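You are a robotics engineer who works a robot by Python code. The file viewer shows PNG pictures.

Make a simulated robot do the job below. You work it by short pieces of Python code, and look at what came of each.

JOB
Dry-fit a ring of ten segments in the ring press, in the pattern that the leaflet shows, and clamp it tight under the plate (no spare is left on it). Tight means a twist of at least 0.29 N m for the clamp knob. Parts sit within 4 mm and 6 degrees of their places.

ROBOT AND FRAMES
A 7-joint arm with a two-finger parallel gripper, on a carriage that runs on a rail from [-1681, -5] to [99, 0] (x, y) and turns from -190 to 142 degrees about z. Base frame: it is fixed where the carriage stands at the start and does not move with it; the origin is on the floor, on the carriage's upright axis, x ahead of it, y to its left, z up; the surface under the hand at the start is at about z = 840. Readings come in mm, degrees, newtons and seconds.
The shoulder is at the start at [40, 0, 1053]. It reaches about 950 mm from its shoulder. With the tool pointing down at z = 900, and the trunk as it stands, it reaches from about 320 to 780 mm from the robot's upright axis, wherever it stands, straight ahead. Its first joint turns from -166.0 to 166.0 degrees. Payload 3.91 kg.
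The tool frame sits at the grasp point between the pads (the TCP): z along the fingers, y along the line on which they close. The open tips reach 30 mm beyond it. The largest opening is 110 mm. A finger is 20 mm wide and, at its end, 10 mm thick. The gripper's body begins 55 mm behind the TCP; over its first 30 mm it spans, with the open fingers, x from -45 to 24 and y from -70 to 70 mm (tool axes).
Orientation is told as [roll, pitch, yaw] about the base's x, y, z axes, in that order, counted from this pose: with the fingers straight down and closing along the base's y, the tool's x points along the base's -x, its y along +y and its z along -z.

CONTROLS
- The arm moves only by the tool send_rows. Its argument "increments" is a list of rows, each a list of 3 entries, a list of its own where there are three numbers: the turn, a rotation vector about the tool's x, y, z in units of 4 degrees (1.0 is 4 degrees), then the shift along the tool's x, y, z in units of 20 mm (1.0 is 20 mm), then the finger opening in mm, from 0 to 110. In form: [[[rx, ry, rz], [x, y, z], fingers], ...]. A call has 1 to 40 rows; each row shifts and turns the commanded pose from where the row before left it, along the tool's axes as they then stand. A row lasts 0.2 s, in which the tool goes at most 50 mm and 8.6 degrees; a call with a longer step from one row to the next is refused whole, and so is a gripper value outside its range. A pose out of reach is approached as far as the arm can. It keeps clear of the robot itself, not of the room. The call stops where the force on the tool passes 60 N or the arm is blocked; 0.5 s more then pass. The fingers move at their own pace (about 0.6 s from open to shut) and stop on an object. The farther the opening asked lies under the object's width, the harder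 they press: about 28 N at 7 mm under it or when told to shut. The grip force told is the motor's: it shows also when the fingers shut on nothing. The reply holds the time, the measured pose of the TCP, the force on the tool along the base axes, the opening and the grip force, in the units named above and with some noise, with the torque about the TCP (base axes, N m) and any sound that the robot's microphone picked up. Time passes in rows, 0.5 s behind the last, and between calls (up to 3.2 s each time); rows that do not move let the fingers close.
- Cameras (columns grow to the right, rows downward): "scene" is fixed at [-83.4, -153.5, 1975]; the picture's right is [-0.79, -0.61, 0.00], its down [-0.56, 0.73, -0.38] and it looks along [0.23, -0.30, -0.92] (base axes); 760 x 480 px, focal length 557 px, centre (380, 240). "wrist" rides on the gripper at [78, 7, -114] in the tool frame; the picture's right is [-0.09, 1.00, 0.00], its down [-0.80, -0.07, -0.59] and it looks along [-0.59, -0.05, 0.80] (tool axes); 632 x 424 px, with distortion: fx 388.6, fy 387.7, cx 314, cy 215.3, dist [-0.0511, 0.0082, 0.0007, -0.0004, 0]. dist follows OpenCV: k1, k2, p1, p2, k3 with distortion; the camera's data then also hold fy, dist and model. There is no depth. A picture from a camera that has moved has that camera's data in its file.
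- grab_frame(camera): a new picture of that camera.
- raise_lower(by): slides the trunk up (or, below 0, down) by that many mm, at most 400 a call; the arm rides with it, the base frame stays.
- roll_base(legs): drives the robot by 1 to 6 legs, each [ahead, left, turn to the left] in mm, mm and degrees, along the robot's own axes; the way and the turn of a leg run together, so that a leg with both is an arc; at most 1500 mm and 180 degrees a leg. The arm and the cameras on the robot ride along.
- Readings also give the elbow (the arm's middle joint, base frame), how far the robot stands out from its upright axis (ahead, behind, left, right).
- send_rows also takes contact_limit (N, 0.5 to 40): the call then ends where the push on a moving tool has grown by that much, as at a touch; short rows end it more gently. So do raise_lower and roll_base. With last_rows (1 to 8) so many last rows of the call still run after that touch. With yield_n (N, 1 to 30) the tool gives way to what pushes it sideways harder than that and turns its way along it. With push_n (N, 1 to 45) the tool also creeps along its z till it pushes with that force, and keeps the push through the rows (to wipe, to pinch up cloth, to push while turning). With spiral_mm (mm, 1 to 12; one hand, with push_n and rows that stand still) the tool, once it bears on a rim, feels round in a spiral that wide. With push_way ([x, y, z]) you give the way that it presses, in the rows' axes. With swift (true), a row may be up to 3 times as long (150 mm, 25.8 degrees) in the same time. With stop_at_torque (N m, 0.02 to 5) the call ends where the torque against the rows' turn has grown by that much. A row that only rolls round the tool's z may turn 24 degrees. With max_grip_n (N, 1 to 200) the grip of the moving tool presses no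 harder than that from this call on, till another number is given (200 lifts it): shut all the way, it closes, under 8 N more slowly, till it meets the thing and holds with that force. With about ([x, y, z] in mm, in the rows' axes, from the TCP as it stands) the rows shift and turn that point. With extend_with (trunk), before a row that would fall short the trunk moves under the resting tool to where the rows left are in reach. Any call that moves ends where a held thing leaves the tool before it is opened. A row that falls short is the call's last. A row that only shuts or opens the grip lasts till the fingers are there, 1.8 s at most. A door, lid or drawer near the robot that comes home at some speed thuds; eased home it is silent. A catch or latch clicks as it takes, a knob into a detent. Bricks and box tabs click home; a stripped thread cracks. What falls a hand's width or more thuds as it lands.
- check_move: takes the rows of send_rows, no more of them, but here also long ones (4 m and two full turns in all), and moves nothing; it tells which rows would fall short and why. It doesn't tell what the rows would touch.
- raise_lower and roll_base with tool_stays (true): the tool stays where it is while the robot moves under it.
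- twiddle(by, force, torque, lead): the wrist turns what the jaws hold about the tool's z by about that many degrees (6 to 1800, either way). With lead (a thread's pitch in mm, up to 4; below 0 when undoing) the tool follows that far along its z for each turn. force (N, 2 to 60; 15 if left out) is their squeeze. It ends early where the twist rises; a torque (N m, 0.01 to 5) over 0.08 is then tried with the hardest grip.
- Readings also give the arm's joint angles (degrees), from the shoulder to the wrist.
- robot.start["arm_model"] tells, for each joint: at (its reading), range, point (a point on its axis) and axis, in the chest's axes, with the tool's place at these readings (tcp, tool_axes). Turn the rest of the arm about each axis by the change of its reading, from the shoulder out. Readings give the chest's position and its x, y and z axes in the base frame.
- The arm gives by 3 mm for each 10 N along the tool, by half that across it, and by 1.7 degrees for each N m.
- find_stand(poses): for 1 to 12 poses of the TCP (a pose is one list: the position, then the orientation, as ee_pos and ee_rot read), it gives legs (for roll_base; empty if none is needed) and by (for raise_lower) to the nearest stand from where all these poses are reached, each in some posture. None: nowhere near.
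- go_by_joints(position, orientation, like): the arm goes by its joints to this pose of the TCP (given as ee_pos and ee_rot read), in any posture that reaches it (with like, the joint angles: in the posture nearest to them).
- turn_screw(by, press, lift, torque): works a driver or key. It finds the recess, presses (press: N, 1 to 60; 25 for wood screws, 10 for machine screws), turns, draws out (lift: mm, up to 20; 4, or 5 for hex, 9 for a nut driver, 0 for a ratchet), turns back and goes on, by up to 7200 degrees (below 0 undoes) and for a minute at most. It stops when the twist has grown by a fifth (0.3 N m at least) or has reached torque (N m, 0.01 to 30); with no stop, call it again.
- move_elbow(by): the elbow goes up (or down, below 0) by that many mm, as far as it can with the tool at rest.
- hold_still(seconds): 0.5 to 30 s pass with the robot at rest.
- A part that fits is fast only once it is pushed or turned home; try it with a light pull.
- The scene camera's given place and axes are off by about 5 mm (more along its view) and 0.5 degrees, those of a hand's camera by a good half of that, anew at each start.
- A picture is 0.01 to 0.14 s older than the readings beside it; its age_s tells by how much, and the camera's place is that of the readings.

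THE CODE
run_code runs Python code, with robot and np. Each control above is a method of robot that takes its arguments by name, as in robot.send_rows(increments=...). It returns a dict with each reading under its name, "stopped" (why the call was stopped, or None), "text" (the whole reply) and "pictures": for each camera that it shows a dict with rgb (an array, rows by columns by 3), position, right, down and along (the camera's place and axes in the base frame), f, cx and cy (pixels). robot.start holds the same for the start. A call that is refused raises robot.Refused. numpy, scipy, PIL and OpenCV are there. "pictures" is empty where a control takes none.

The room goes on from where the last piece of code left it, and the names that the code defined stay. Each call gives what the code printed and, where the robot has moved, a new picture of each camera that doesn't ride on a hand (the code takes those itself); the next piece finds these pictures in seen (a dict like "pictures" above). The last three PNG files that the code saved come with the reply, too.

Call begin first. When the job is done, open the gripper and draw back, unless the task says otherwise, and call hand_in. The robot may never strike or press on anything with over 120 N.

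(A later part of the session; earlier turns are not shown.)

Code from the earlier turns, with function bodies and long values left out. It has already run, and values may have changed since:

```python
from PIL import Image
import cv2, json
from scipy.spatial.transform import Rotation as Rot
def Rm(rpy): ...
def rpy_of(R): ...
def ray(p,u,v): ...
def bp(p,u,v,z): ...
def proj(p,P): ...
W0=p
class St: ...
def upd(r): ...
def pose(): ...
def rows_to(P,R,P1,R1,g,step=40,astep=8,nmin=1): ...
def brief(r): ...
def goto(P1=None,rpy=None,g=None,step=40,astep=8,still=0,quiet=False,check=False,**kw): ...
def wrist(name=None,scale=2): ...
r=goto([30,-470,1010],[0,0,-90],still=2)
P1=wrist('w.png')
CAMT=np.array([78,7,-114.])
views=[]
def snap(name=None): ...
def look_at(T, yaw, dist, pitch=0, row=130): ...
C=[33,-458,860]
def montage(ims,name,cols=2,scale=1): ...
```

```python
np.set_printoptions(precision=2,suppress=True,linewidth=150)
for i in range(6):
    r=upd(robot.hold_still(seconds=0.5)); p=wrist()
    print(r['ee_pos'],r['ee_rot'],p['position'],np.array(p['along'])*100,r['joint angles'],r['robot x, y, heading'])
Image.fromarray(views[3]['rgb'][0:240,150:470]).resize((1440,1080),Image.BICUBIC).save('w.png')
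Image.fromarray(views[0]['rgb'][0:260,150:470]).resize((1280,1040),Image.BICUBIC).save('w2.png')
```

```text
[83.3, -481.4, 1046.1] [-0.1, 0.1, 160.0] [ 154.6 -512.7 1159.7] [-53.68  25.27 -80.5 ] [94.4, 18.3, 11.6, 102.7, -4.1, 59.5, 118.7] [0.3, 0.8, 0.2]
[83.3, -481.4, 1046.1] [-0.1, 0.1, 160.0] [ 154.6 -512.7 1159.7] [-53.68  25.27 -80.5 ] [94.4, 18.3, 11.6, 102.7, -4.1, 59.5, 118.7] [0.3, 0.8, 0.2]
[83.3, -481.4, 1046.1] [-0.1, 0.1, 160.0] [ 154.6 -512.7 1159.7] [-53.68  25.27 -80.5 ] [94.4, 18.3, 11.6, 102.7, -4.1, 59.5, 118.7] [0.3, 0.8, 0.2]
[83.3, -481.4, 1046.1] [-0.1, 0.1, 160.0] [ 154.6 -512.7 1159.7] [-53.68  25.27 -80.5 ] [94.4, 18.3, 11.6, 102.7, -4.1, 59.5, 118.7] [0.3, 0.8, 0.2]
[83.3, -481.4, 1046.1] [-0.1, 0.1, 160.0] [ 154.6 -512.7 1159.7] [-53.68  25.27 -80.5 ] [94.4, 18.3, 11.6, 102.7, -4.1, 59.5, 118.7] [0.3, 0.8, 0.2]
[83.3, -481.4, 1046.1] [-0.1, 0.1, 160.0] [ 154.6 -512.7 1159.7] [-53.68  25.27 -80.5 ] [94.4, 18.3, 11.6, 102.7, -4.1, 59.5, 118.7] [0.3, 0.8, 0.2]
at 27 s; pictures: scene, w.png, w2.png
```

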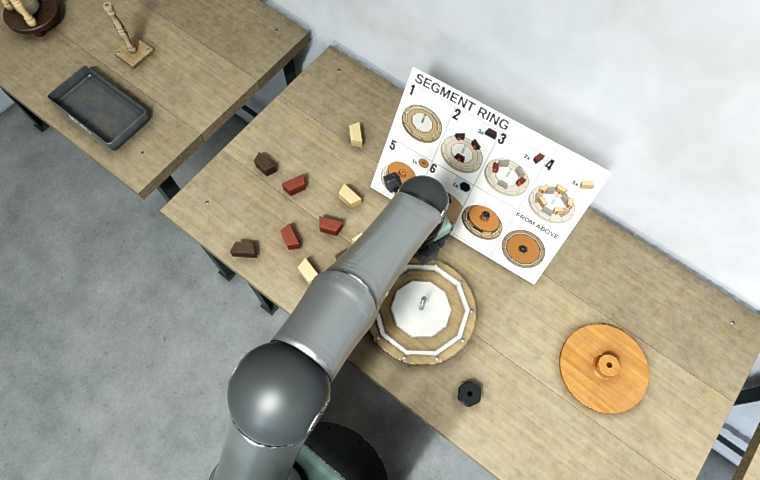

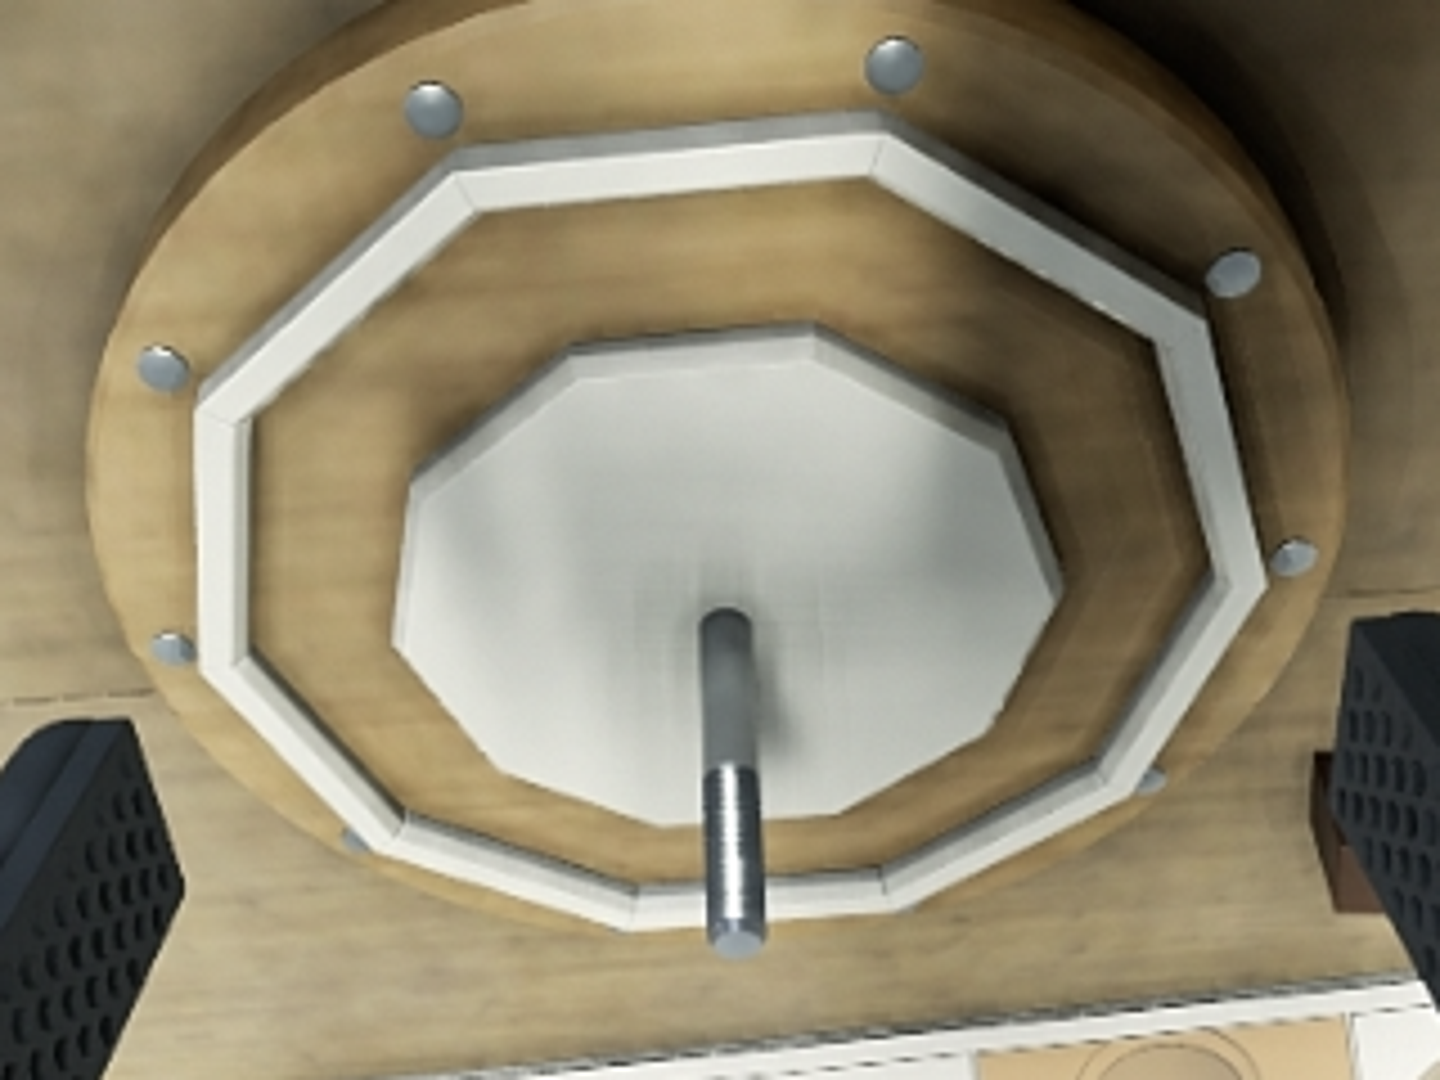

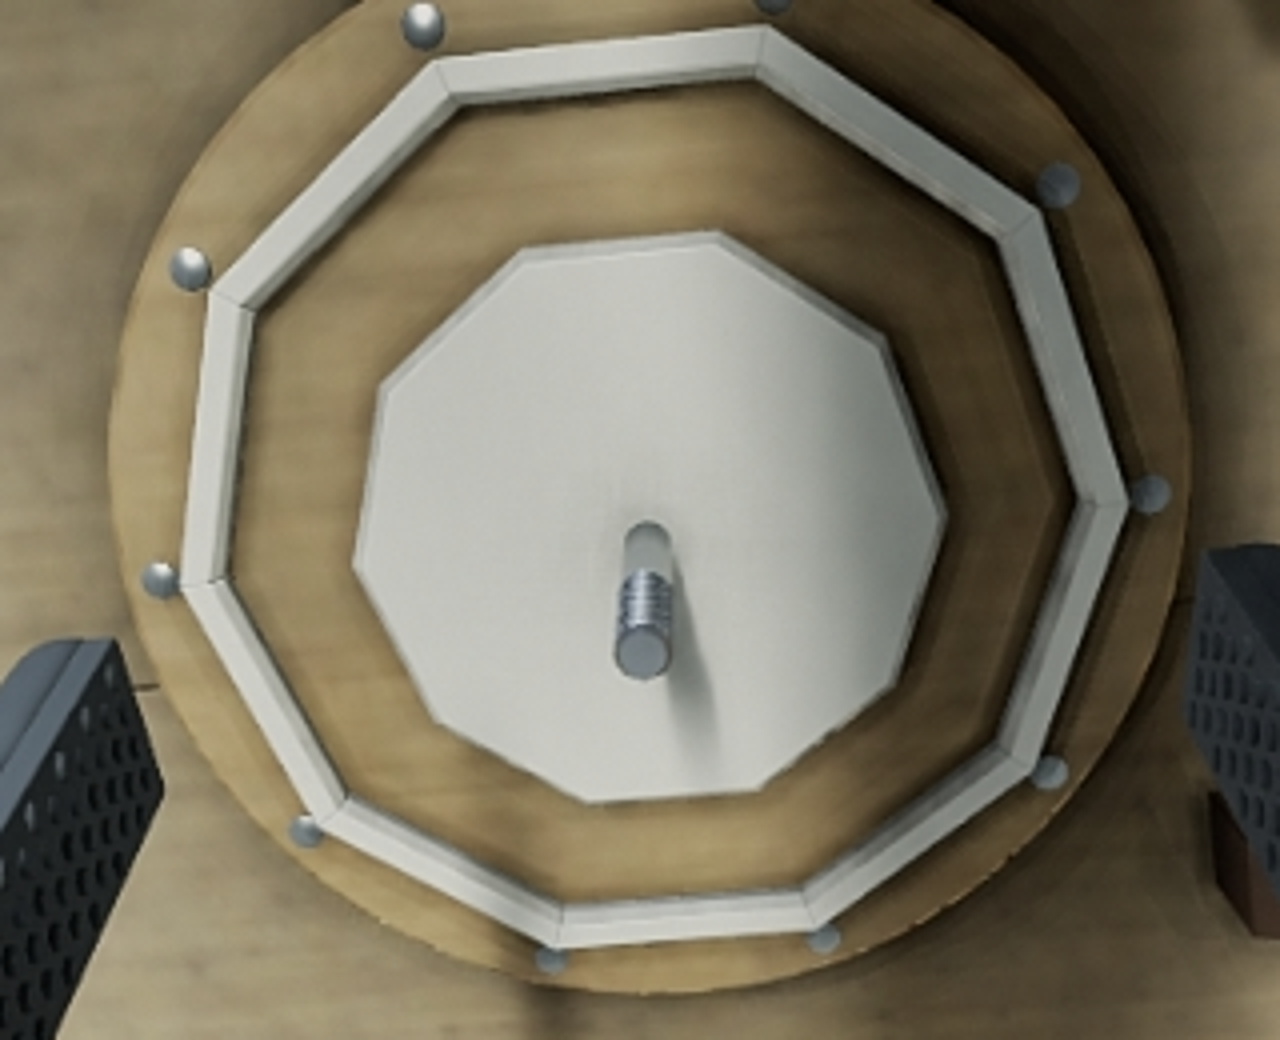

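```python
from scipy.optimize import least_squares
from scipy.ndimage import map_coordinates, gaussian_filter
def cv_(pts,x0,y0,s): return np.array(pts,float)/s-0.5+[x0,y0]
obs={0:dict(o=cv_([(435,61),(767,27),(1039,208),(1128,503),(1030,772),(817,930),(558,948),(325,831),(181,587),(210,291)],150,0,4),
 i=cv_([(455,97),(756,67),(1004,236),(1085,502),(1003,742),(805,895),(562,912),(346,799),(220,580),(245,309)],150,0,4),
 h=cv_([(523,261),(716,243),(877,346),(938,516),(893,680),(760,787),(587,800),(440,718),(360,565),(386,392)],150,0,4), s=cv_([(643,652)],150,0,4)),
 3:dict(o=cv_([(452,173),(886,135),(1207,325),(1267,587),(1120,797),(885,913),(630,931),(385,855),(200,673),(195,408)],150,0,4.5),
 i=cv_([(476,210),(872,177),(1156,342),(1227,580),(1100,775),(882,885),(635,900),(402,830),(235,660),(235,422)],150,0,4.5),
 h=cv_([(577,378),(813,357),(997,452),(1057,598),(990,732),(838,812),(660,826),(500,770),(398,648),(418,497)],150,0,4.5), s=cv_([(737,940)],150,0,4.5))}
def deca(cx,cy,th,a,z):
    an=np.radians(th+90+18-36*np.arange(10)); r=a/np.cos(np.radians(18))
    return np.stack([cx+r*np.cos(an),cy+r*np.sin(an),np.full(10,z)],1)
def res(x):
    cx,cy,th,a1,a2,a3,z1,z2,zs=x; out=[]
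    for k,o in obs.items():
        v=views[k]
        out+= [proj(v,deca(cx,cy,th,a1,z1))-o['o'],proj(v,deca(cx,cy,th,a2,z1))-o['i'],proj(v,deca(cx,cy,th,a3,z2))-o['h'],proj(v,[cx,cy,zs])-o['s']]
    return np.concatenate(out).ravel()
f=least_squares(res,[33,-458,0,95,88,60,865,865,930]); print(f.x,np.sqrt(np.mean(f.fun**2)))
x0=f.x
def overlay(v,polys,scale=3,crop=None,col=(255,0,0)):
    im=np.array(Image.fromarray(v['rgb']).resize((632*scale,424*scale),Image.BICUBIC)) if v['rgb'].shape[1]==632 else np.array(Image.fromarray(v['rgb']).resize((760*scale,480*scale),Image.BICUBIC))
    for P in polys:
        uv=(proj(v,P)+0.5)*scale-0.5
        if len(uv)==1: cv2.circle(im,tuple(np.round(uv[0]).astype(int)),2,col,-1)
        else: cv2.polylines(im,[np.round(uv*16).astype(np.int32)],True,col,1,cv2.LINE_AA,4)
    if crop: im=im[crop[1]*scale:crop[3]*scale,crop[0]*scale:crop[2]*scale]
    return im
cx,cy,th,a1,a2,a3,z1,z2,zs=x0
montage([overlay(v,[deca(cx,cy,th,a1,z1),deca(cx,cy,th,a3,z2),np.array([[cx,cy,zs]])],2,(170,0,460,250)) for v in views],'m.png',3)
```

```text
[  30.21 -459.7     0.17   93.12   85.93   56.93  866.81  867.14  937.44] 0.9545478109344498
at 27 s; pictures: m.png
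```

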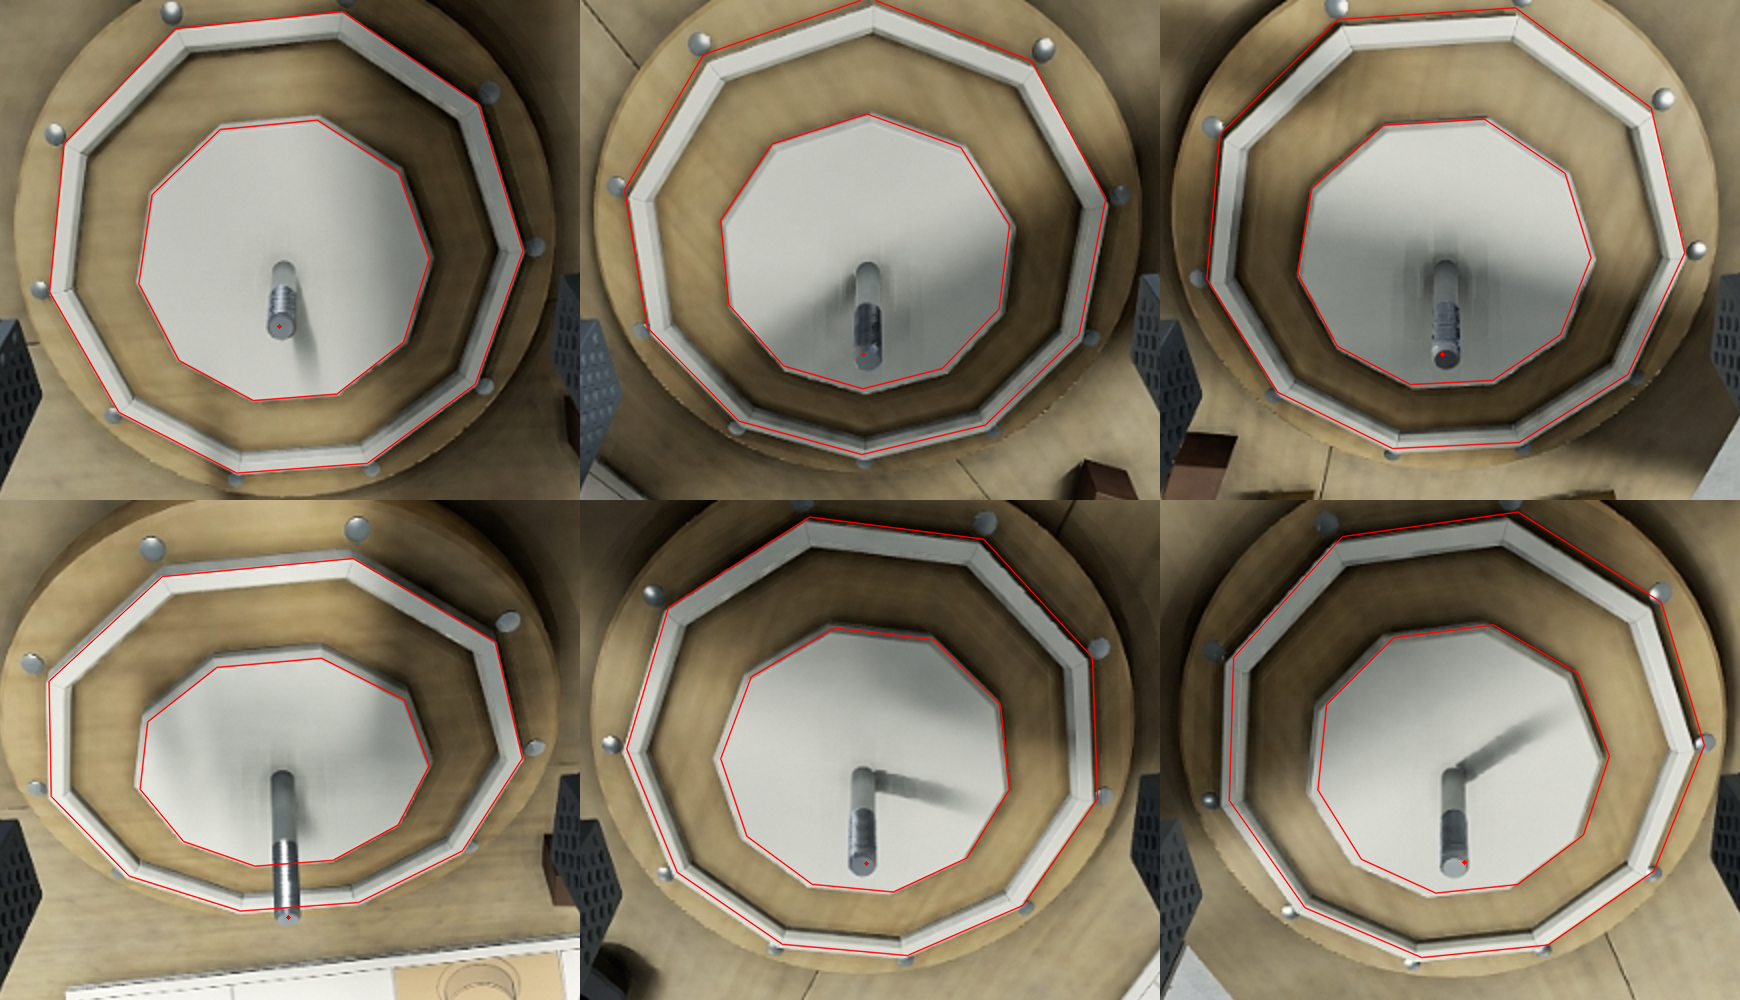

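```python
def corr(v,m):
    # corrected camera: m = shift (cam axes, mm), rotvec (cam axes, deg)
    A=np.stack([v['right'],v['down'],v['along']],1)
    U,_,Vt=np.linalg.svd(A);A=U@Vt
    A2=A@Rot.from_rotvec(np.radians(m[3:6])).as_matrix()
    w=dict(v); w['position']=np.array(v['position'])+A@m[:3]; w['right'],w['down'],w['along']=A2.T
    return w
def press_edges(g,v):
    cx,cy,th,z0,z1,z2,afo,afit,afib,aht,ahb=g; E=[]
    c=np.array(v['position'])
    for k in range(10):
        an=np.radians(th+90-36*k); n=np.array([np.cos(an),np.sin(an),0])
        dcam=(c-[cx,cy,0])@n
        # (k, param idx apothem, param idx z, sign: +1 gray is inside)
        if dcam<afo-15: E.append((k,6,4,1))
        elif dcam>afo+15: E.append((k,6,3,1))
        if dcam>afit+100: E.append((k,7,4,-1))
        elif dcam<afit-10: E.append((k,8,3,-1))
        if dcam<aht-110: E.append((k,9,5,1))
        elif dcam>aht+0: E.append((k,10,3,1))
    return E
def ept(g,k,ia,iz,t,da=0):
    an=np.radians(g[2]+90-36*k); n=np.array([np.cos(an),np.sin(an),0]); tt=np.array([-n[1],n[0],0])
    a=g[ia]+da
    return np.array([g[0],g[1],g[iz]])+a*n+np.outer(t,tt)*a*np.tan(np.radians(18))
def grayness(rgb):
    f=rgb.astype(float); return f[...,2]-0.55*f[...,0]
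def measure(g,v,W):
    G=gaussian_filter(grayness(v['rgb']),0.6); M=[]
    for (k,ia,iz,sg) in press_edges(g,v):
        t=np.linspace(-.7,.7,15); uv=proj(v,ept(g,k,ia,iz,t)); d=uv[-1]-uv[0]; d/=np.linalg.norm(d); n=np.array([-d[1],d[0]])
        o=proj(v,ept(g,k,ia,iz,np.array([0.]),1))[0]-uv[7]
        if n@o<0:n=-n
        if uv[:,1].min()<W+1: continue
        s=np.arange(-W,W+.01,.1)
        for part in (slice(0,7),slice(8,15)):
            pts=uv[part][:,None,:]+s[None,:,None]*n
            pr=map_coordinates(G,[pts[...,1],pts[...,0]],order=3).mean(0)
            gr=-sg*np.gradient(pr,s); j=gr.argmax()
            if 0<j<len(s)-1 and gr[j]>4: M.append((k,ia,iz,t[part].mean(),uv[part].mean(0)+s[j]*n,n))
    return M
g=np.array([31,-459,0.2,861,867,867,93,86,86,57,59.]); m=np.zeros(6)
for it,W in enumerate((5,4,3,2.5,2)):
    Ms=[measure(g,corr(v,m),W) for v in views]
    def res(x):
        out=[]
        for v,M in zip(views,Ms):
            w=corr(v,x[11:])
            uv=proj(w,np.concatenate([ept(x,k,ia,iz,np.array([t])) for k,ia,iz,t,_,_ in M]))
            out+=list(((uv-np.array([a[4] for a in M]))*np.array([a[5] for a in M])).sum(1))
        return np.r_[out,x[11:14]/3*.5,x[14:]/.3*.5]
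    f=least_squares(res,np.r_[g,m],loss='soft_l1',f_scale=.4); g,m=f.x[:11],f.x[11:]
    print(g,m,len(f.fun),np.sqrt(np.mean(f.fun**2)),np.median(abs(f.fun)))
i=0
for M in Ms: print(len(M),np.sqrt(np.mean(f.fun[i:i+len(M)]**2))); i+=len(M)
print(np.sqrt(np.diag(np.linalg.inv(f.jac.T@f.jac)))*.4)
montage([overlay(corr(v,m),[deca(*g[:3],g[6],g[4]),deca(*g[:3],g[8],g[3]),deca(*g[:3],g[10],g[3]),np.array([[g[0],g[1],zs]])],2,(170,0,460,250)) for v in views],'m.png',3)
```

```text
[  30.83 -457.74   -0.1   862.05  866.47  865.75  109.45  100.64   99.62   67.66   68.82] [  0.32  13.54 -54.63   0.67   0.06   0.14] 272 1.0365796537031262 0.4761771418040457
[  30.59 -457.71    0.03  862.98  868.23  866.7   112.78  105.91  102.79   69.81   71.55] [  0.52  12.12 -68.65   0.03   0.04   0.07] 289 1.1439729401238337 0.497624536735789
[  30.68 -457.73    0.08  862.93  867.86  866.62  112.62  105.74  102.59   69.49   71.54] [  0.29  11.7  -67.96   0.03   0.08   0.06] 302 1.021771141153781 0.4658304684051206
[  30.65 -457.78   -0.01  863.86  868.75  867.15  112.04  106.01  102.07   69.24   71.45] [ -0.2    9.74 -67.13  -0.25   0.13   0.14] 303 0.9657176245752228 0.42737456808022284
[  30.64 -457.8     0.01  864.13  868.85  867.29  112.76  106.68  102.7    69.66   71.94] [ -0.13   9.98 -69.65  -0.3    0.12   0.15] 300 0.9431897906713292 0.41162680351434344
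50 0.5035659989994613
48 0.7853336138484238
48 0.9225819564302982
56 0.6494112115675467
46 0.4658985012039091
46 0.5165483612052759
[ 0.11  0.06  0.29  0.43  0.51  0.54  4.28  4.04  3.89  2.65  2.72  1.08  3.32 14.84  0.13  0.18  0.18]
at 27 s; pictures: m.png
```

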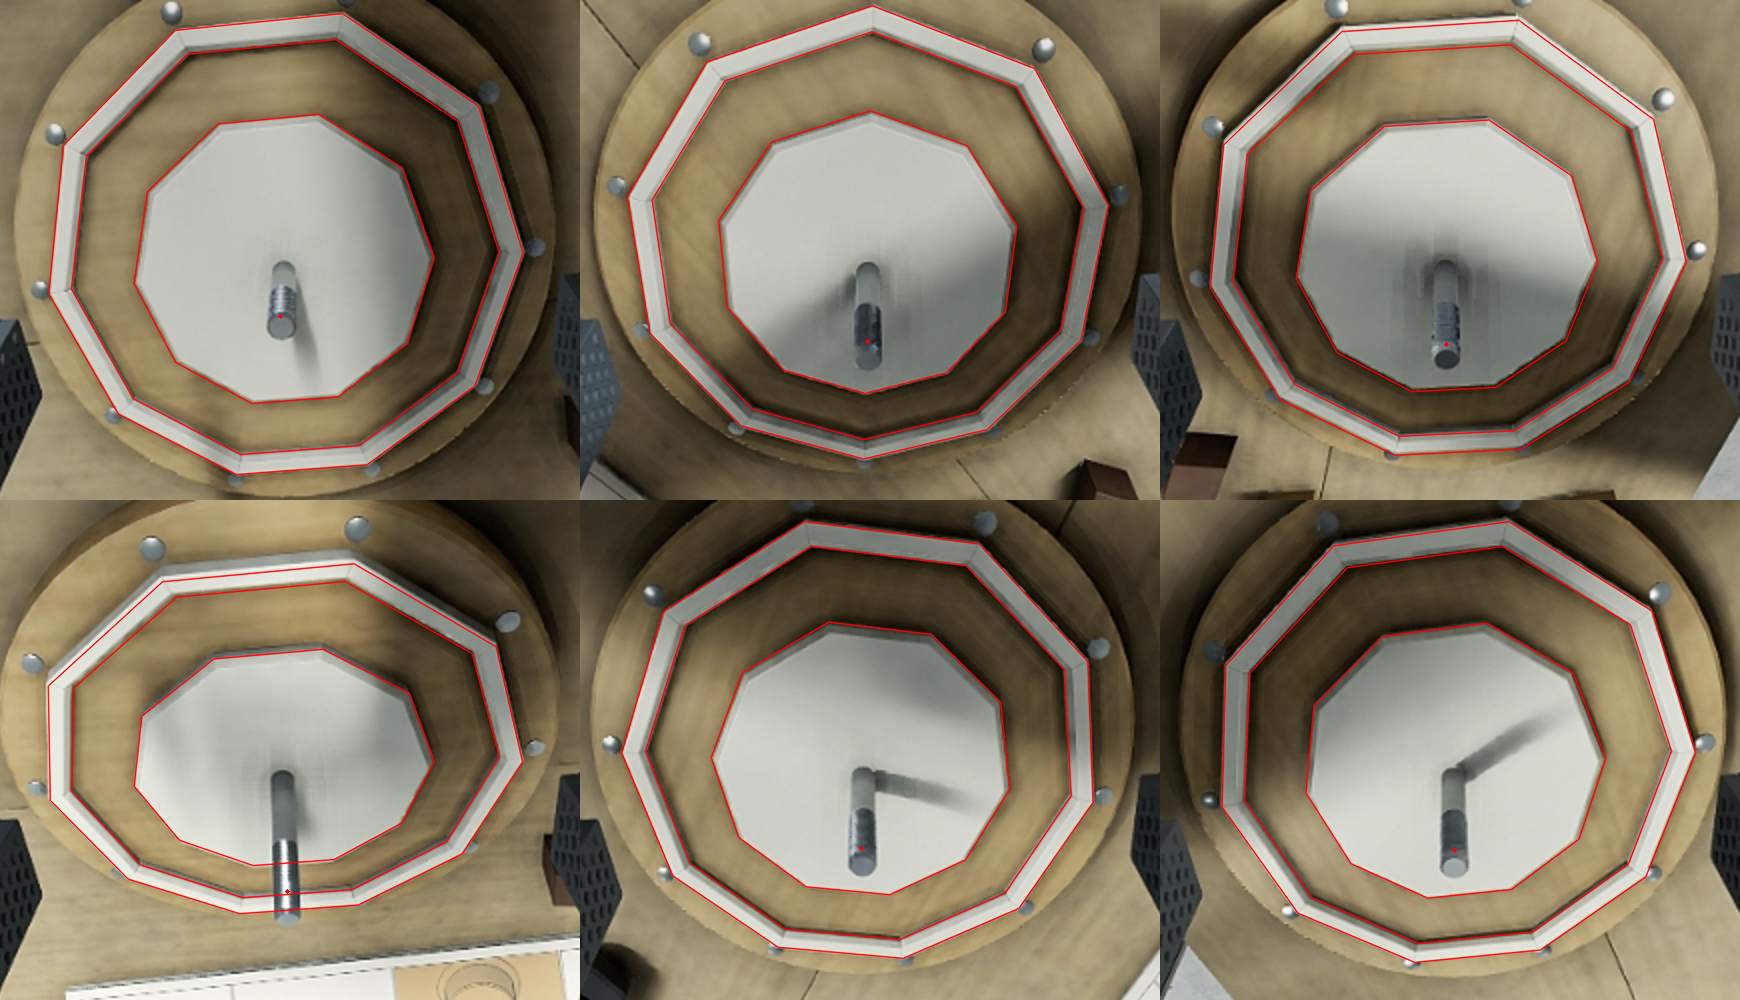

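```python
C=[30.6,-457.8,865]
for yaw,dist,pitch,row in [(-180,500,0,110),(-180,265,0,100),(-90,265,0,100),(-90,480,-10,130),(0,265,0,100)]:
    P,rpy=look_at(C,yaw,dist,pitch,row)
    assert P[2]>985,P
    goto(P,rpy)
    views.append(snap())
views+= [W0,P1]
g=np.array([30.6,-457.8,0,862,867,867,93,87.5,85,57,59.]); m=np.zeros(6)
def robust(r,s=.4): return np.sign(r)*s*np.sqrt(2*(np.sqrt(1+(r/s)**2)-1))
def fit_press(g,m,Ws):
  for it,W in enumerate(Ws):
    Ms=[measure(g,corr(v,m),W) for v in views]
    def res(x):
        out=[]
        for v,M in zip(views,Ms):
            w=corr(v,x[11:])
            uv=proj(w,np.concatenate([ept(x,k,ia,iz,np.array([t])) for k,ia,iz,t,_,_ in M]))
            out+=list(((uv-np.array([a[4] for a in M]))*np.array([a[5] for a in M])).sum(1))
        return np.r_[robust(np.array(out)),x[11:14]/3*1,x[14:]/.3*1]
    f=least_squares(res,np.r_[g,m]); g,m=f.x[:11],f.x[11:]
    print(g,m,len(f.fun),np.sqrt(np.mean(f.fun**2)),np.median(abs(f.fun)))
  i=0
  for M in Ms: print(len(M),round(np.sqrt(np.mean(f.fun[i:i+len(M)]**2)),2),end=' | '); i+=len(M)
  print(np.sqrt(np.diag(np.linalg.inv(f.jac.T@f.jac)))*.4)
  return g,m
g,m=fit_press(g,m,(5,4,3,2.5,2))
montage([overlay(corr(v,m),[deca(*g[:3],g[6],g[4]),deca(*g[:3],g[8],g[3]),deca(*g[:3],g[10],g[3]),np.array([[g[0],g[1],zs]])],2,(170,0,460,250)) for v in views[6:12]],'m.png',3)
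```

```text
t 28.5 pos [131.1, -467.3, 1216.8] rot [-0.1, 0.2, -179.8] F [-0.2, 0.3, 0.0] T [-0.03, 0.02, -0.01] op 109.9 gf 0.0 stop None
t 30.6 pos [43.2, -456.7, 999.4] rot [0.0, -0.1, -179.9] F [0.4, -0.1, -0.6] T [-0.04, -0.02, 0.0] op 109.9 gf 0.0 stop None
t 33.9 pos [33.2, -448.6, 1000.9] rot [-0.1, -0.1, -90.1] F [0.0, 0.1, 0.4] T [0.01, -0.04, 0.02] op 109.9 gf 0.1 stop None
t 36.0 pos [41.8, -284.8, 1165.0] rot [0.3, -10.1, -89.9] F [-0.2, -0.9, 0.2] T [0.04, 0.01, -0.02] op 109.9 gf 0.1 stop None
t 39.3 pos [15.0, -458.0, 999.7] rot [-0.2, 0.0, 0.0] F [-0.3, -0.8, 0.2] T [-0.01, -0.02, -0.03] op 109.9 gf 0.0 stop None
[  30.65 -457.89   -0.    861.87  866.76  865.39   93.58   87.96   85.63   58.03   59.24] [ 0.15 -2.1  -2.4   0.01  0.07  0.07] 550 0.5806070546470816 0.4458055622325895
[  30.65 -457.85    0.04  861.93  866.78  865.29   93.63   87.99   85.67   58.09   59.17] [-0.01 -2.28 -2.65 -0.02  0.11  0.03] 567 0.6031255596966884 0.46045051660876146
[  30.68 -457.85    0.06  862.07  866.75  865.25   93.63   88.02   85.55   58.08   59.27] [ 0.03 -2.35 -2.67 -0.03  0.1   0.03] 572 0.5884794814085785 0.44899867581310904
[  30.68 -457.84    0.04  862.72  867.26  865.48   93.54   88.08   85.49   58.16   59.32] [ 0.01 -2.36 -2.92 -0.06  0.1   0.05] 569 0.5540065835211081 0.4452641661501562
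[  30.68 -457.86   -0.01  863.22  867.55  865.64   93.56   88.19   85.47   58.23   59.44] [ 0.   -2.35 -3.36 -0.1   0.08  0.09] 562 0.5251775796207012 0.4164683553032228
48 0.47 | 46 0.65 | 43 0.65 | 53 0.48 | 46 0.38 | 46 0.73 | 41 0.37 | 32 0.53 | 38 0.6 | 56 0.29 | 35 0.49 | 50 0.49 | 22 0.58 | [0.04 0.03 0.13 0.25 0.27 0.36 0.12 0.19 0.12 0.21 0.1  0.16 0.22 0.45 0.02 0.03 0.07]
at 40 s; pictures: scene, m.png
```

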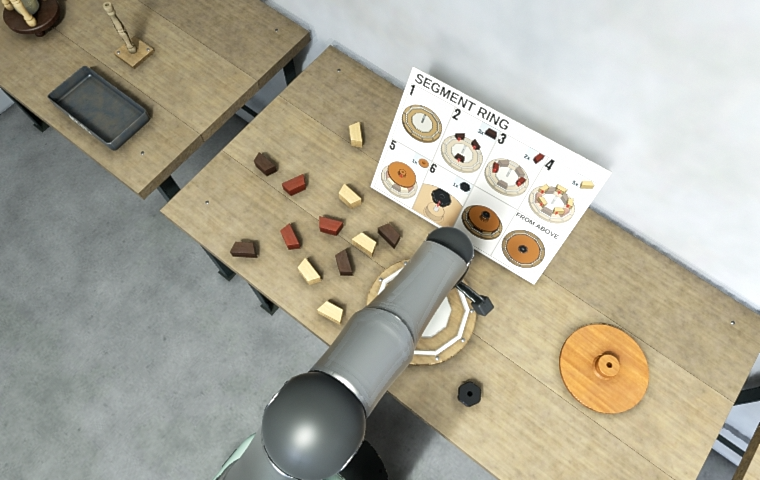

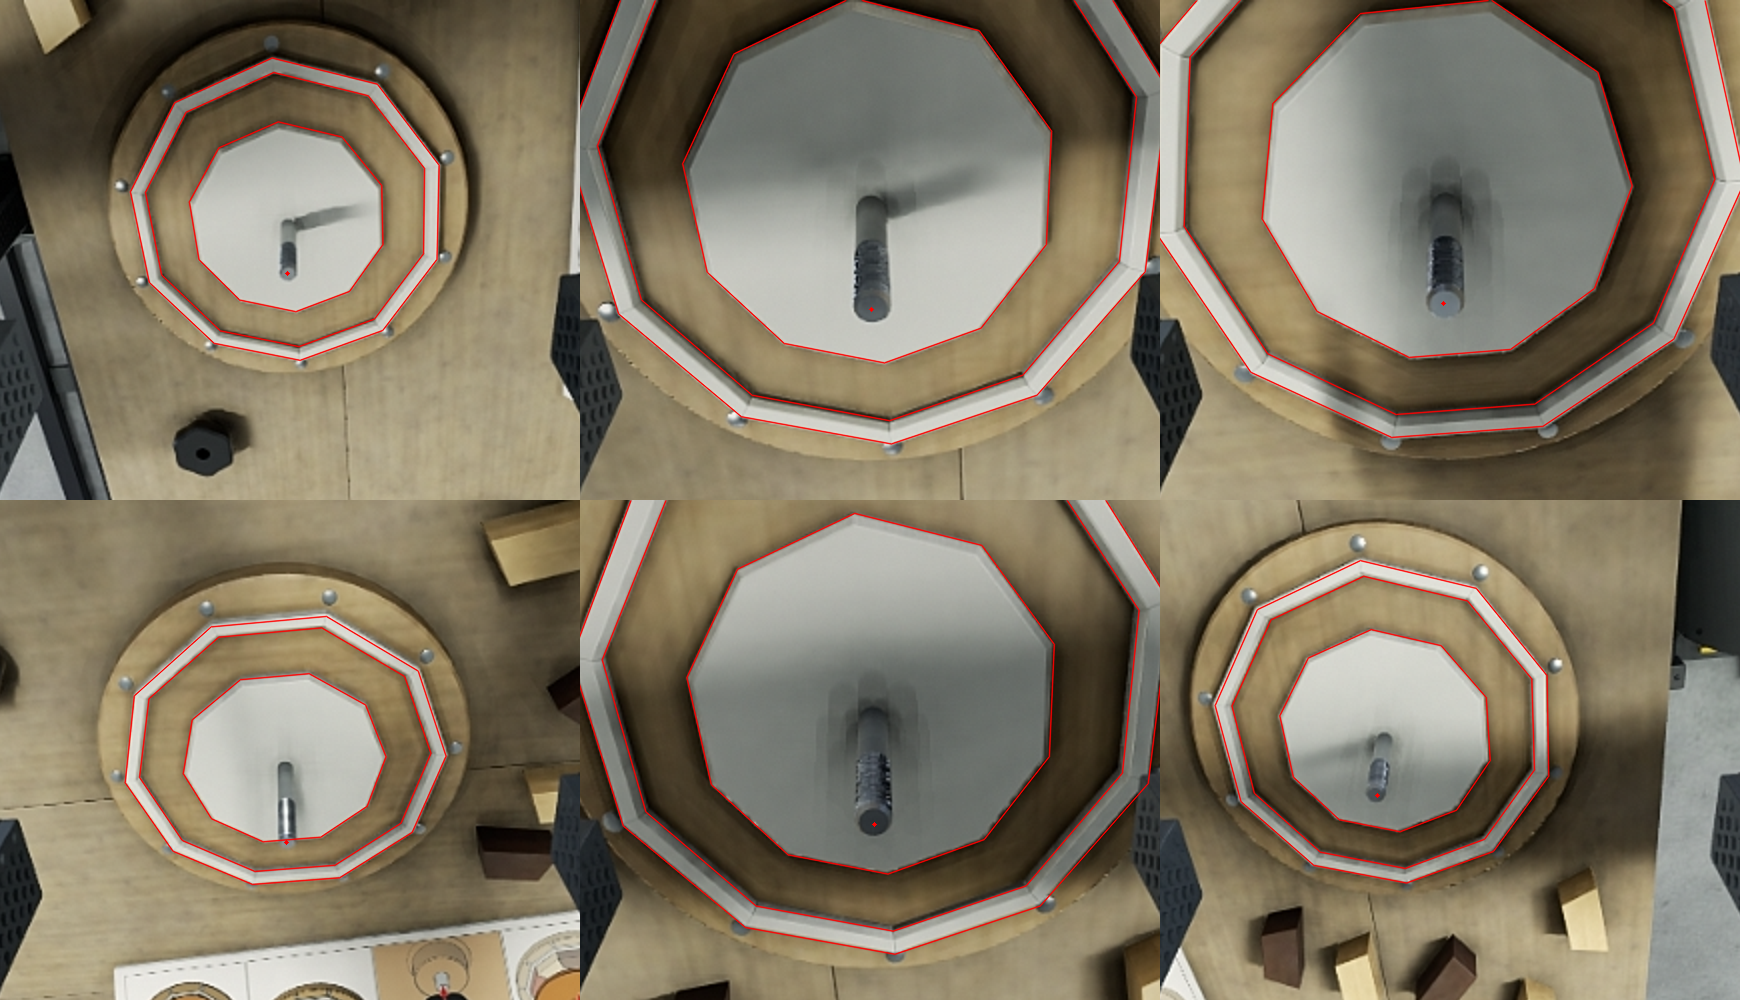

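```python
def camA(v):
    A=np.stack([v['right'],v['down'],v['along']],1); U,_,Vt=np.linalg.svd(A); return U@Vt
vv=[v for v in views if 'P' in v]
ts=np.array([v['R'].T@(v['position']-v['P']) for v in vv]); Rs=Rot.from_matrix([v['R'].T@camA(v) for v in vv])
print(ts.mean(0),ts.std(0),Rs.mean().as_matrix().T*100,np.degrees((Rs.mean().inv()*Rs).as_rotvec()).std(0))
MT=ts.mean(0);MR=Rs.mean().as_matrix()
def from_ee(v):
    w=dict(v); w['position']=v['P']+v['R']@MT; w['right'],w['down'],w['along']=(v['R']@MR).T; return w
keep=views; views=[from_ee(v) for v in vv]; fit_press(g,m,(3,)); views=vv; fit_press(g,m,(3,)); views=keep
goto([60,-458,1100],[0,0,0])
sv=[]
for T,yaw in [([270,-440,850],0),([420,-450,850],0),([350,-600,850],-40),([330,-450,850],-90)]:
    P,rpy=look_at(T,yaw,400,0,130)
    print(P,goto(P,rpy,check=True)['text'])
    goto(P,rpy); sv.append(snap())
montage([v['rgb'][:300] for v in sv],'m.png',2,1.3)
```

```text
[  77.8     6.71 -114.11] [0.57 0.8  0.92] [[ -8.77  99.61   0.02]
 [-80.11  -7.04 -59.44]
 [-59.21  -5.23  80.41]] [0.07 0.06 0.07]
[  31.04 -458.08   -0.35  860.27  864.18  862.34   93.85   87.89   85.59   58.38   59.65] [ 0.09 -2.6  -1.29  0.15 -0.    0.45] 498 0.5580899378594332 0.4265101886768125
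48 0.57 | 46 0.42 | 44 0.64 | 54 0.7 | 46 0.37 | 46 0.54 | 42 0.49 | 36 0.69 | 36 0.67 | 56 0.39 | 38 0.57 | [0.04 0.04 0.15 0.27 0.3  0.39 0.15 0.21 0.15 0.23 0.11 0.18 0.24 0.52 0.03 0.03 0.08]
[  30.73 -457.81   -0.07  862.96  867.3   865.3    94.09   88.55   85.91   58.56   59.89] [ 0.3  -2.19 -4.85 -0.09  0.03  0.11] 492 0.5560887352389636 0.40515587452784524
48 0.45 | 46 0.62 | 43 0.74 | 52 0.52 | 46 0.37 | 46 0.7 | 42 0.53 | 32 0.47 | 38 0.61 | 56 0.28 | 37 0.68 | [0.04 0.04 0.14 0.26 0.29 0.37 0.14 0.2  0.14 0.22 0.12 0.17 0.22 0.51 0.02 0.03 0.08]
t 40.8 pos [59.7, -457.6, 1101.4] rot [0.1, 0.4, 0.4] F [-0.2, 0.6, -0.3] T [0.03, 0.01, 0.0] op 109.9 gf 0.1 stop None
[ 185.75 -432.44 1101.33] every row is in reach
t 42.0 pos [186.4, -434.0, 1100.4] rot [-0.1, -0.2, -0.3] F [-0.5, 0.7, -0.4] T [-0.05, 0.01, 0.05] op 109.9 gf 0.0 stop None
[ 335.75 -442.44 1101.33] every row is in reach
t 43.7 pos [335.6, -437.8, 1100.9] rot [0.0, 0.2, 0.0] F [0.5, -0.4, 0.1] T [0.04, -0.04, 0.0] op 109.9 gf 0.1 stop None
[ 290.32 -540.06 1101.33] every row is in reach
t 45.8 pos [292.9, -540.3, 1101.3] rot [-0.2, 0.4, -40.0] F [0.7, 0.3, 0.2] T [0.01, 0.03, 0.03] op 109.9 gf 0.0 stop None
[ 337.56 -365.75 1101.33] every row is in reach
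t 48.2 pos [337.3, -365.5, 1104.1] rot [0.2, 0.1, -90.2] F [-0.4, -0.4, 0.7] T [-0.03, 0.03, -0.02] op 109.9 gf 0.0 stop None
at 49 s; pictures: scene, m.png
```

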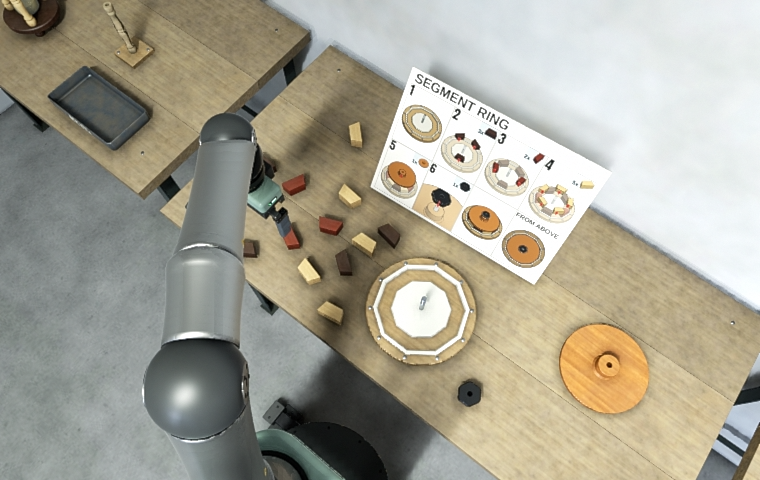

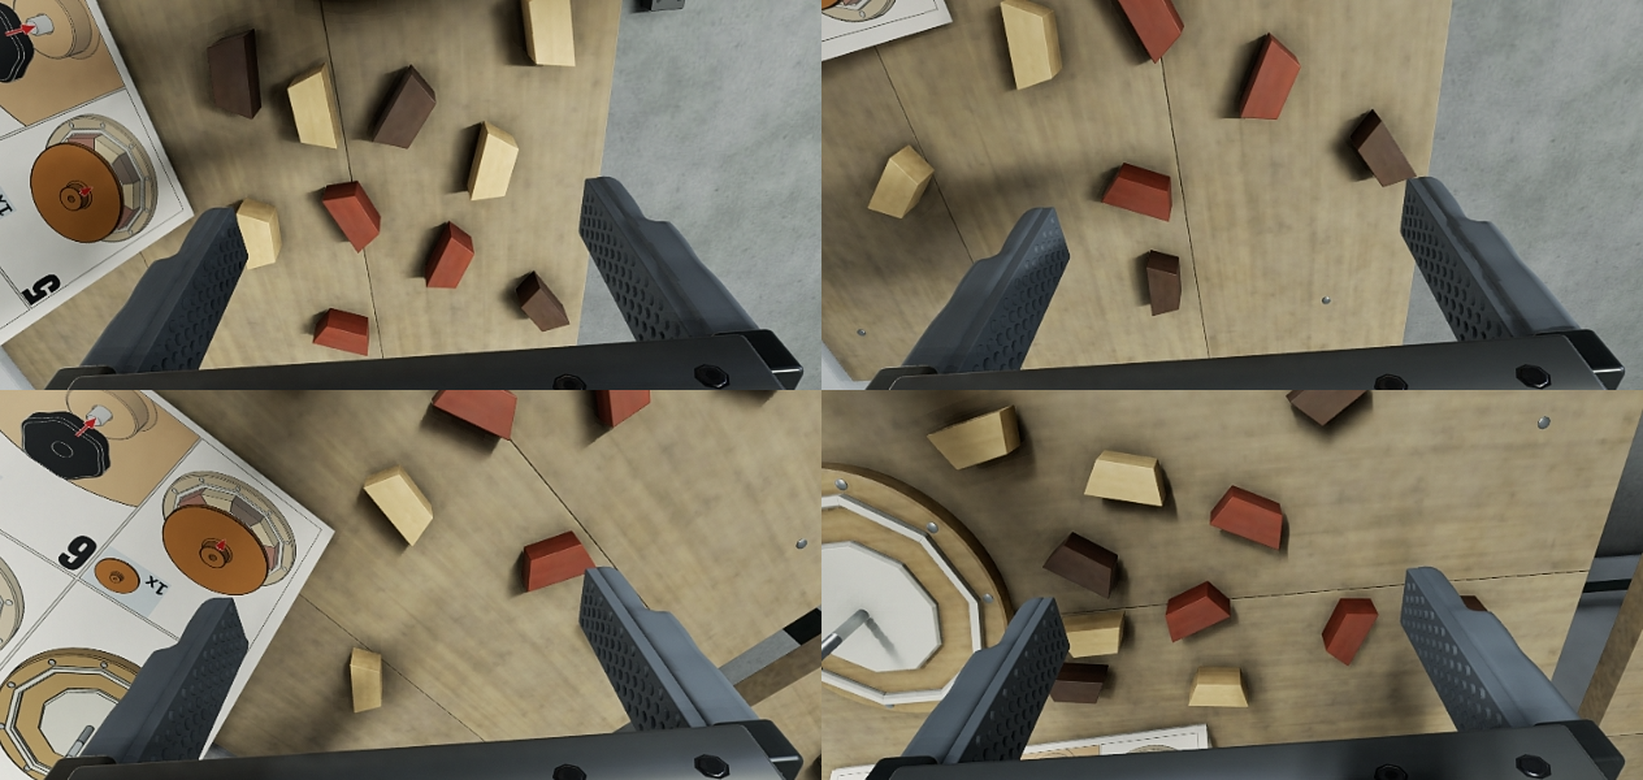

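```python
from scipy.optimize import minimize
m=np.array([0.05,-2.3,-2.8,-0.03,0.07,0.1]); MCAL=m.copy()
def fuse(v):
    # mean of the two pose sources, then mount correction
    if 'P' in v:
        e=from_ee(v); w=dict(v); w['position']=(e['position']+v['position'])/2
        A=Rot.from_matrix([camA(v),camA(e)]).mean().as_matrix(); w['right'],w['down'],w['along']=A.T
    else: w=v
    return corr(w,MCAL)
T18=np.tan(np.radians(18))
def prism(x,y,phi,Lo=54.,w=24.,z0=840.,z1=864.,Li=None):
    Li=Lo-2*w*T18 if Li is None else Li
    n=np.array([np.cos(np.radians(phi)),np.sin(np.radians(phi))]); u=np.array([-n[1],n[0]])
    q=np.array([[x,y]])+np.array([-Lo/2*u+w/2*n,Lo/2*u+w/2*n,Li/2*u-w/2*n,-Li/2*u-w/2*n])
    return np.r_[np.c_[q,np.full(4,z1)],np.c_[q,np.full(4,z0)]]
def vis_edges(V,c,sil_only=False):
    f=[]
    for i in range(4):
        e=V[(i+1)%4]-V[i]; n=np.array([e[1],-e[0],0]); n/=np.linalg.norm(n); d=c-V[i]; f.append(n@d/np.linalg.norm(d))
    E=[]
    for i in range(4):
        j=(i+1)%4
        if f[i]<0.0: E.append((i,j,1.))
        elif f[i]>0.12:
            E.append((i+4,j+4,1.))
            if not sil_only: E.append((i,j,.7))
        if (f[i]>0.12 and f[i-1]<0) or (f[i]<0 and f[i-1]>0.12): E.append((i,i+4,1.))
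    return E
# mask of the picture that the gripper doesn't hide (open fingers)
FREE=np.ones((424,632),np.uint8)
for poly in ([(0,295),(40,278),(60,278),(112,196),(135,188),(155,156),(182,156),(195,196),(157,281),(485,258),(442,180),(445,133),(478,133),(497,164),(520,168),(585,250),(632,250),(632,424),(0,424)],):
    cv2.fillPoly(FREE,[np.array(poly,np.int32)],0)
def prep(v):
    w=fuse(v) if 'dist' in v else dict(v)
    f=np.log(v['rgb'].astype(float)+20)
    w['G']={}
    for s in (2.0,0.7):
        w['G'][s]=[np.stack([gaussian_filter(f[...,c],s,order=o) for c in range(3)],-1)*s for o in ((0,1),(1,0))]
    w['free']=FREE if 'dist' in v else np.ones(f.shape[:2],np.uint8)
    return w
def samp(A,uv):
    return cv2.remap(A.astype(np.float32) if A.dtype!=np.float32 else A,uv[None,:,0].astype(np.float32),uv[None,:,1].astype(np.float32),cv2.INTER_LINEAR)[0]
def escore(V,ws,s):
    tot=0
    for w in ws:
        uv=proj(w,V); pts=[];ns=[];wt=[]
        for i,j,k in vis_edges(V,w['position']):
            d=uv[j]-uv[i];L=np.linalg.norm(d); t=np.linspace(.1,.9,8)
            pts.append(uv[i]+np.outer(t,d)); ns.append(np.tile([-d[1]/L,d[0]/L],(8,1))); wt.append(np.full(8,k*L/8))
        pts=np.concatenate(pts);ns=np.concatenate(ns);wt=np.concatenate(wt)
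        gx,gy=w['G'][s]
        gg=np.linalg.norm(samp(gx,pts)*ns[:,:1]+samp(gy,pts)*ns[:,1:],axis=1)
        tot+=(np.sqrt(gg)*wt*samp(w['free'],pts)).sum()/wt.sum()
    return tot
def f32(w):
    w['G']={s:[a.astype(np.float32) for a in G] for s,G in w['G'].items()}; w['free']=w['free'].astype(np.float32); return w
def seen_in(w,x,y):
    uv=proj(w,prism(x,y,0,50,50,Li=50)).round().astype(int); H,W=w['free'].shape
    return uv.min()>=0 and uv[:,0].max()<W and uv[:,1].max()<H and w['free'][uv[:,1],uv[:,0]].mean()>.8
sw=[f32(prep(v)) for v in sv]
init=dict(y1=(409.9,-701.3),d1=(527.3,-511.7),r1=(438.3,-511.2),y2=(321.9,-565.5),d2=(421.3,-327),r2=(361.1,-408.9),r3=(308.6,-482.4),y3=(222.9,-494.4),d3=(192.8,-544.5),d4=(229.7,-433.8),y4=(275.8,-372.6),y5=(181.7,-332))
ims=[]
for w in sw:
    im=overlay(w,[np.array([[x,y,860]]) for x,y in init.values()],2,(0,0,632,300),(0,255,0)); ims.append(im)
montage(ims,'m.png',2,.7)
```

```text
at 49 s; pictures: m.png
```

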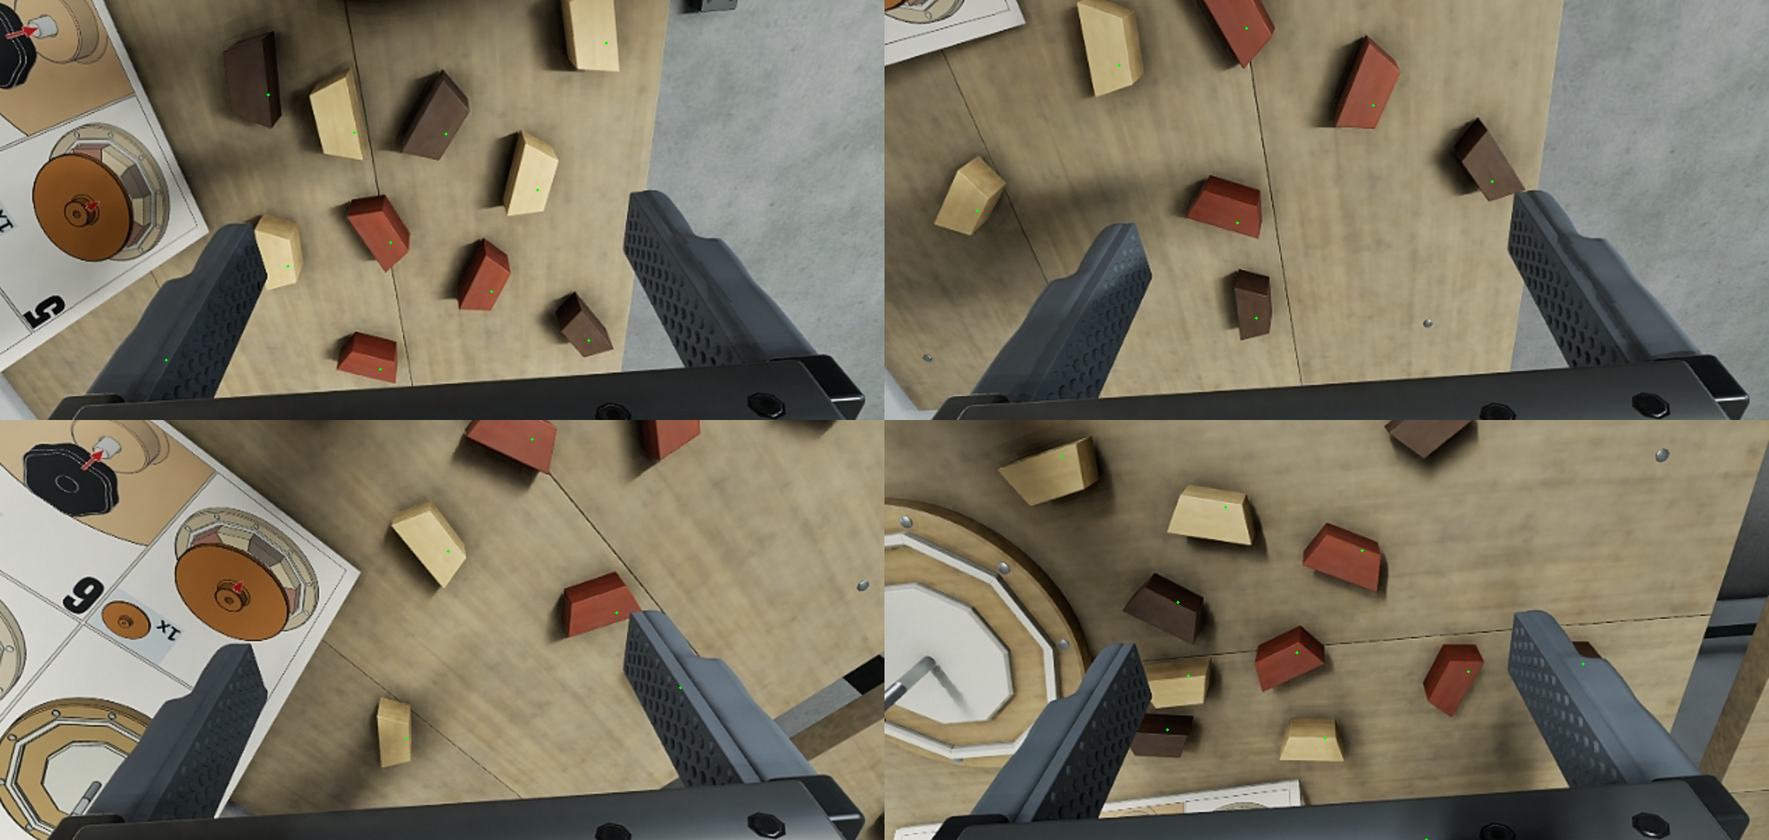

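```python
import time
t0=time.time()
seg={}
for n,(x,y) in init.items():
    x-=8;y-=8
    ws=[w for w in sw if seen_in(w,x,y)]
    c=[(escore(prism(x,y,ph),ws,2.0),ph) for ph in range(0,360,10)]
    c.sort(reverse=True); cand=[]
    for _,ph in c[:3]:
      for p2 in (ph,ph+180):
        f=minimize(lambda q:-escore(prism(*q),ws,2.0),[x,y,p2],method='Nelder-Mead',options=dict(initial_simplex=np.array([x,y,p2])+np.r_[np.zeros((1,3)),np.diag([4,4,8])],xatol=.3,fatol=1e-3))
        cand.append((f.fun,f.x))
    cand.sort(key=lambda a:a[0]); q=cand[0][1]
    q0=np.r_[q,54,24,840,864]
    f=minimize(lambda q:-escore(prism(*q),ws,.7),q0,method='Nelder-Mead',options=dict(initial_simplex=q0+np.r_[np.zeros((1,7)),np.diag([1,1,2,1,1,2,2])],xatol=.05,fatol=1e-4))
    seg[n]=f.x; seg[n][2]%=360; print(n,len(ws),f.x,round(-f.fun/len(ws),3))
print(time.time()-t0)
montage([overlay(w,[prism(*q)[:4] for q in seg.values()],2,(0,0,632,300),(0,255,0)) for w in sw],'m.png',2,.75)
```

```text
y1 2 [ 404.46 -708.15  224.7    55.58   25.42  837.73  864.23] 0.513
d1 1 [ 519.5  -513.09  264.62   54.73   24.23  839.09  865.75] 0.588
r1 3 [ 424.87 -517.48  335.98   54.2    25.05  842.45  868.81] 0.535
y2 3 [ 312.64 -569.45  263.1    55.09   25.59  838.72  863.1 ] 0.407
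d2 2 [ 411.81 -332.01  126.04   52.72   24.54  839.02  867.03] 0.486
r2 3 [ 350.79 -412.08  244.59   52.98   23.58  842.44  869.79] 0.463
r3 2 [ 299.29 -487.44  292.61   53.72   24.83  842.6   869.12] 0.569
y3 2 [ 215.34 -503.63  271.57   52.88   24.92  838.48  868.04] 0.408
d3 1 [ 184.45 -553.63   80.43   53.72   23.76  839.03  866.69] 0.482
d4 2 [ 221.45 -438.56  233.72   53.9    24.58  842.53  869.17] 0.541
y4 2 [ 266.4  -377.06  255.77   54.01   24.95  841.8   868.25] 0.558
code16:17: RuntimeWarning: invalid value encountered in scalar divide
  seg[n]=f.x; seg[n][2]%=360; print(n,len(ws),f.x,round(-f.fun/len(ws),3))
y5 0 [ 173.7 -340.   350.    54.    24.   840.   864. ] nan
9.959391355514526
at 49 s; pictures: m.png
```

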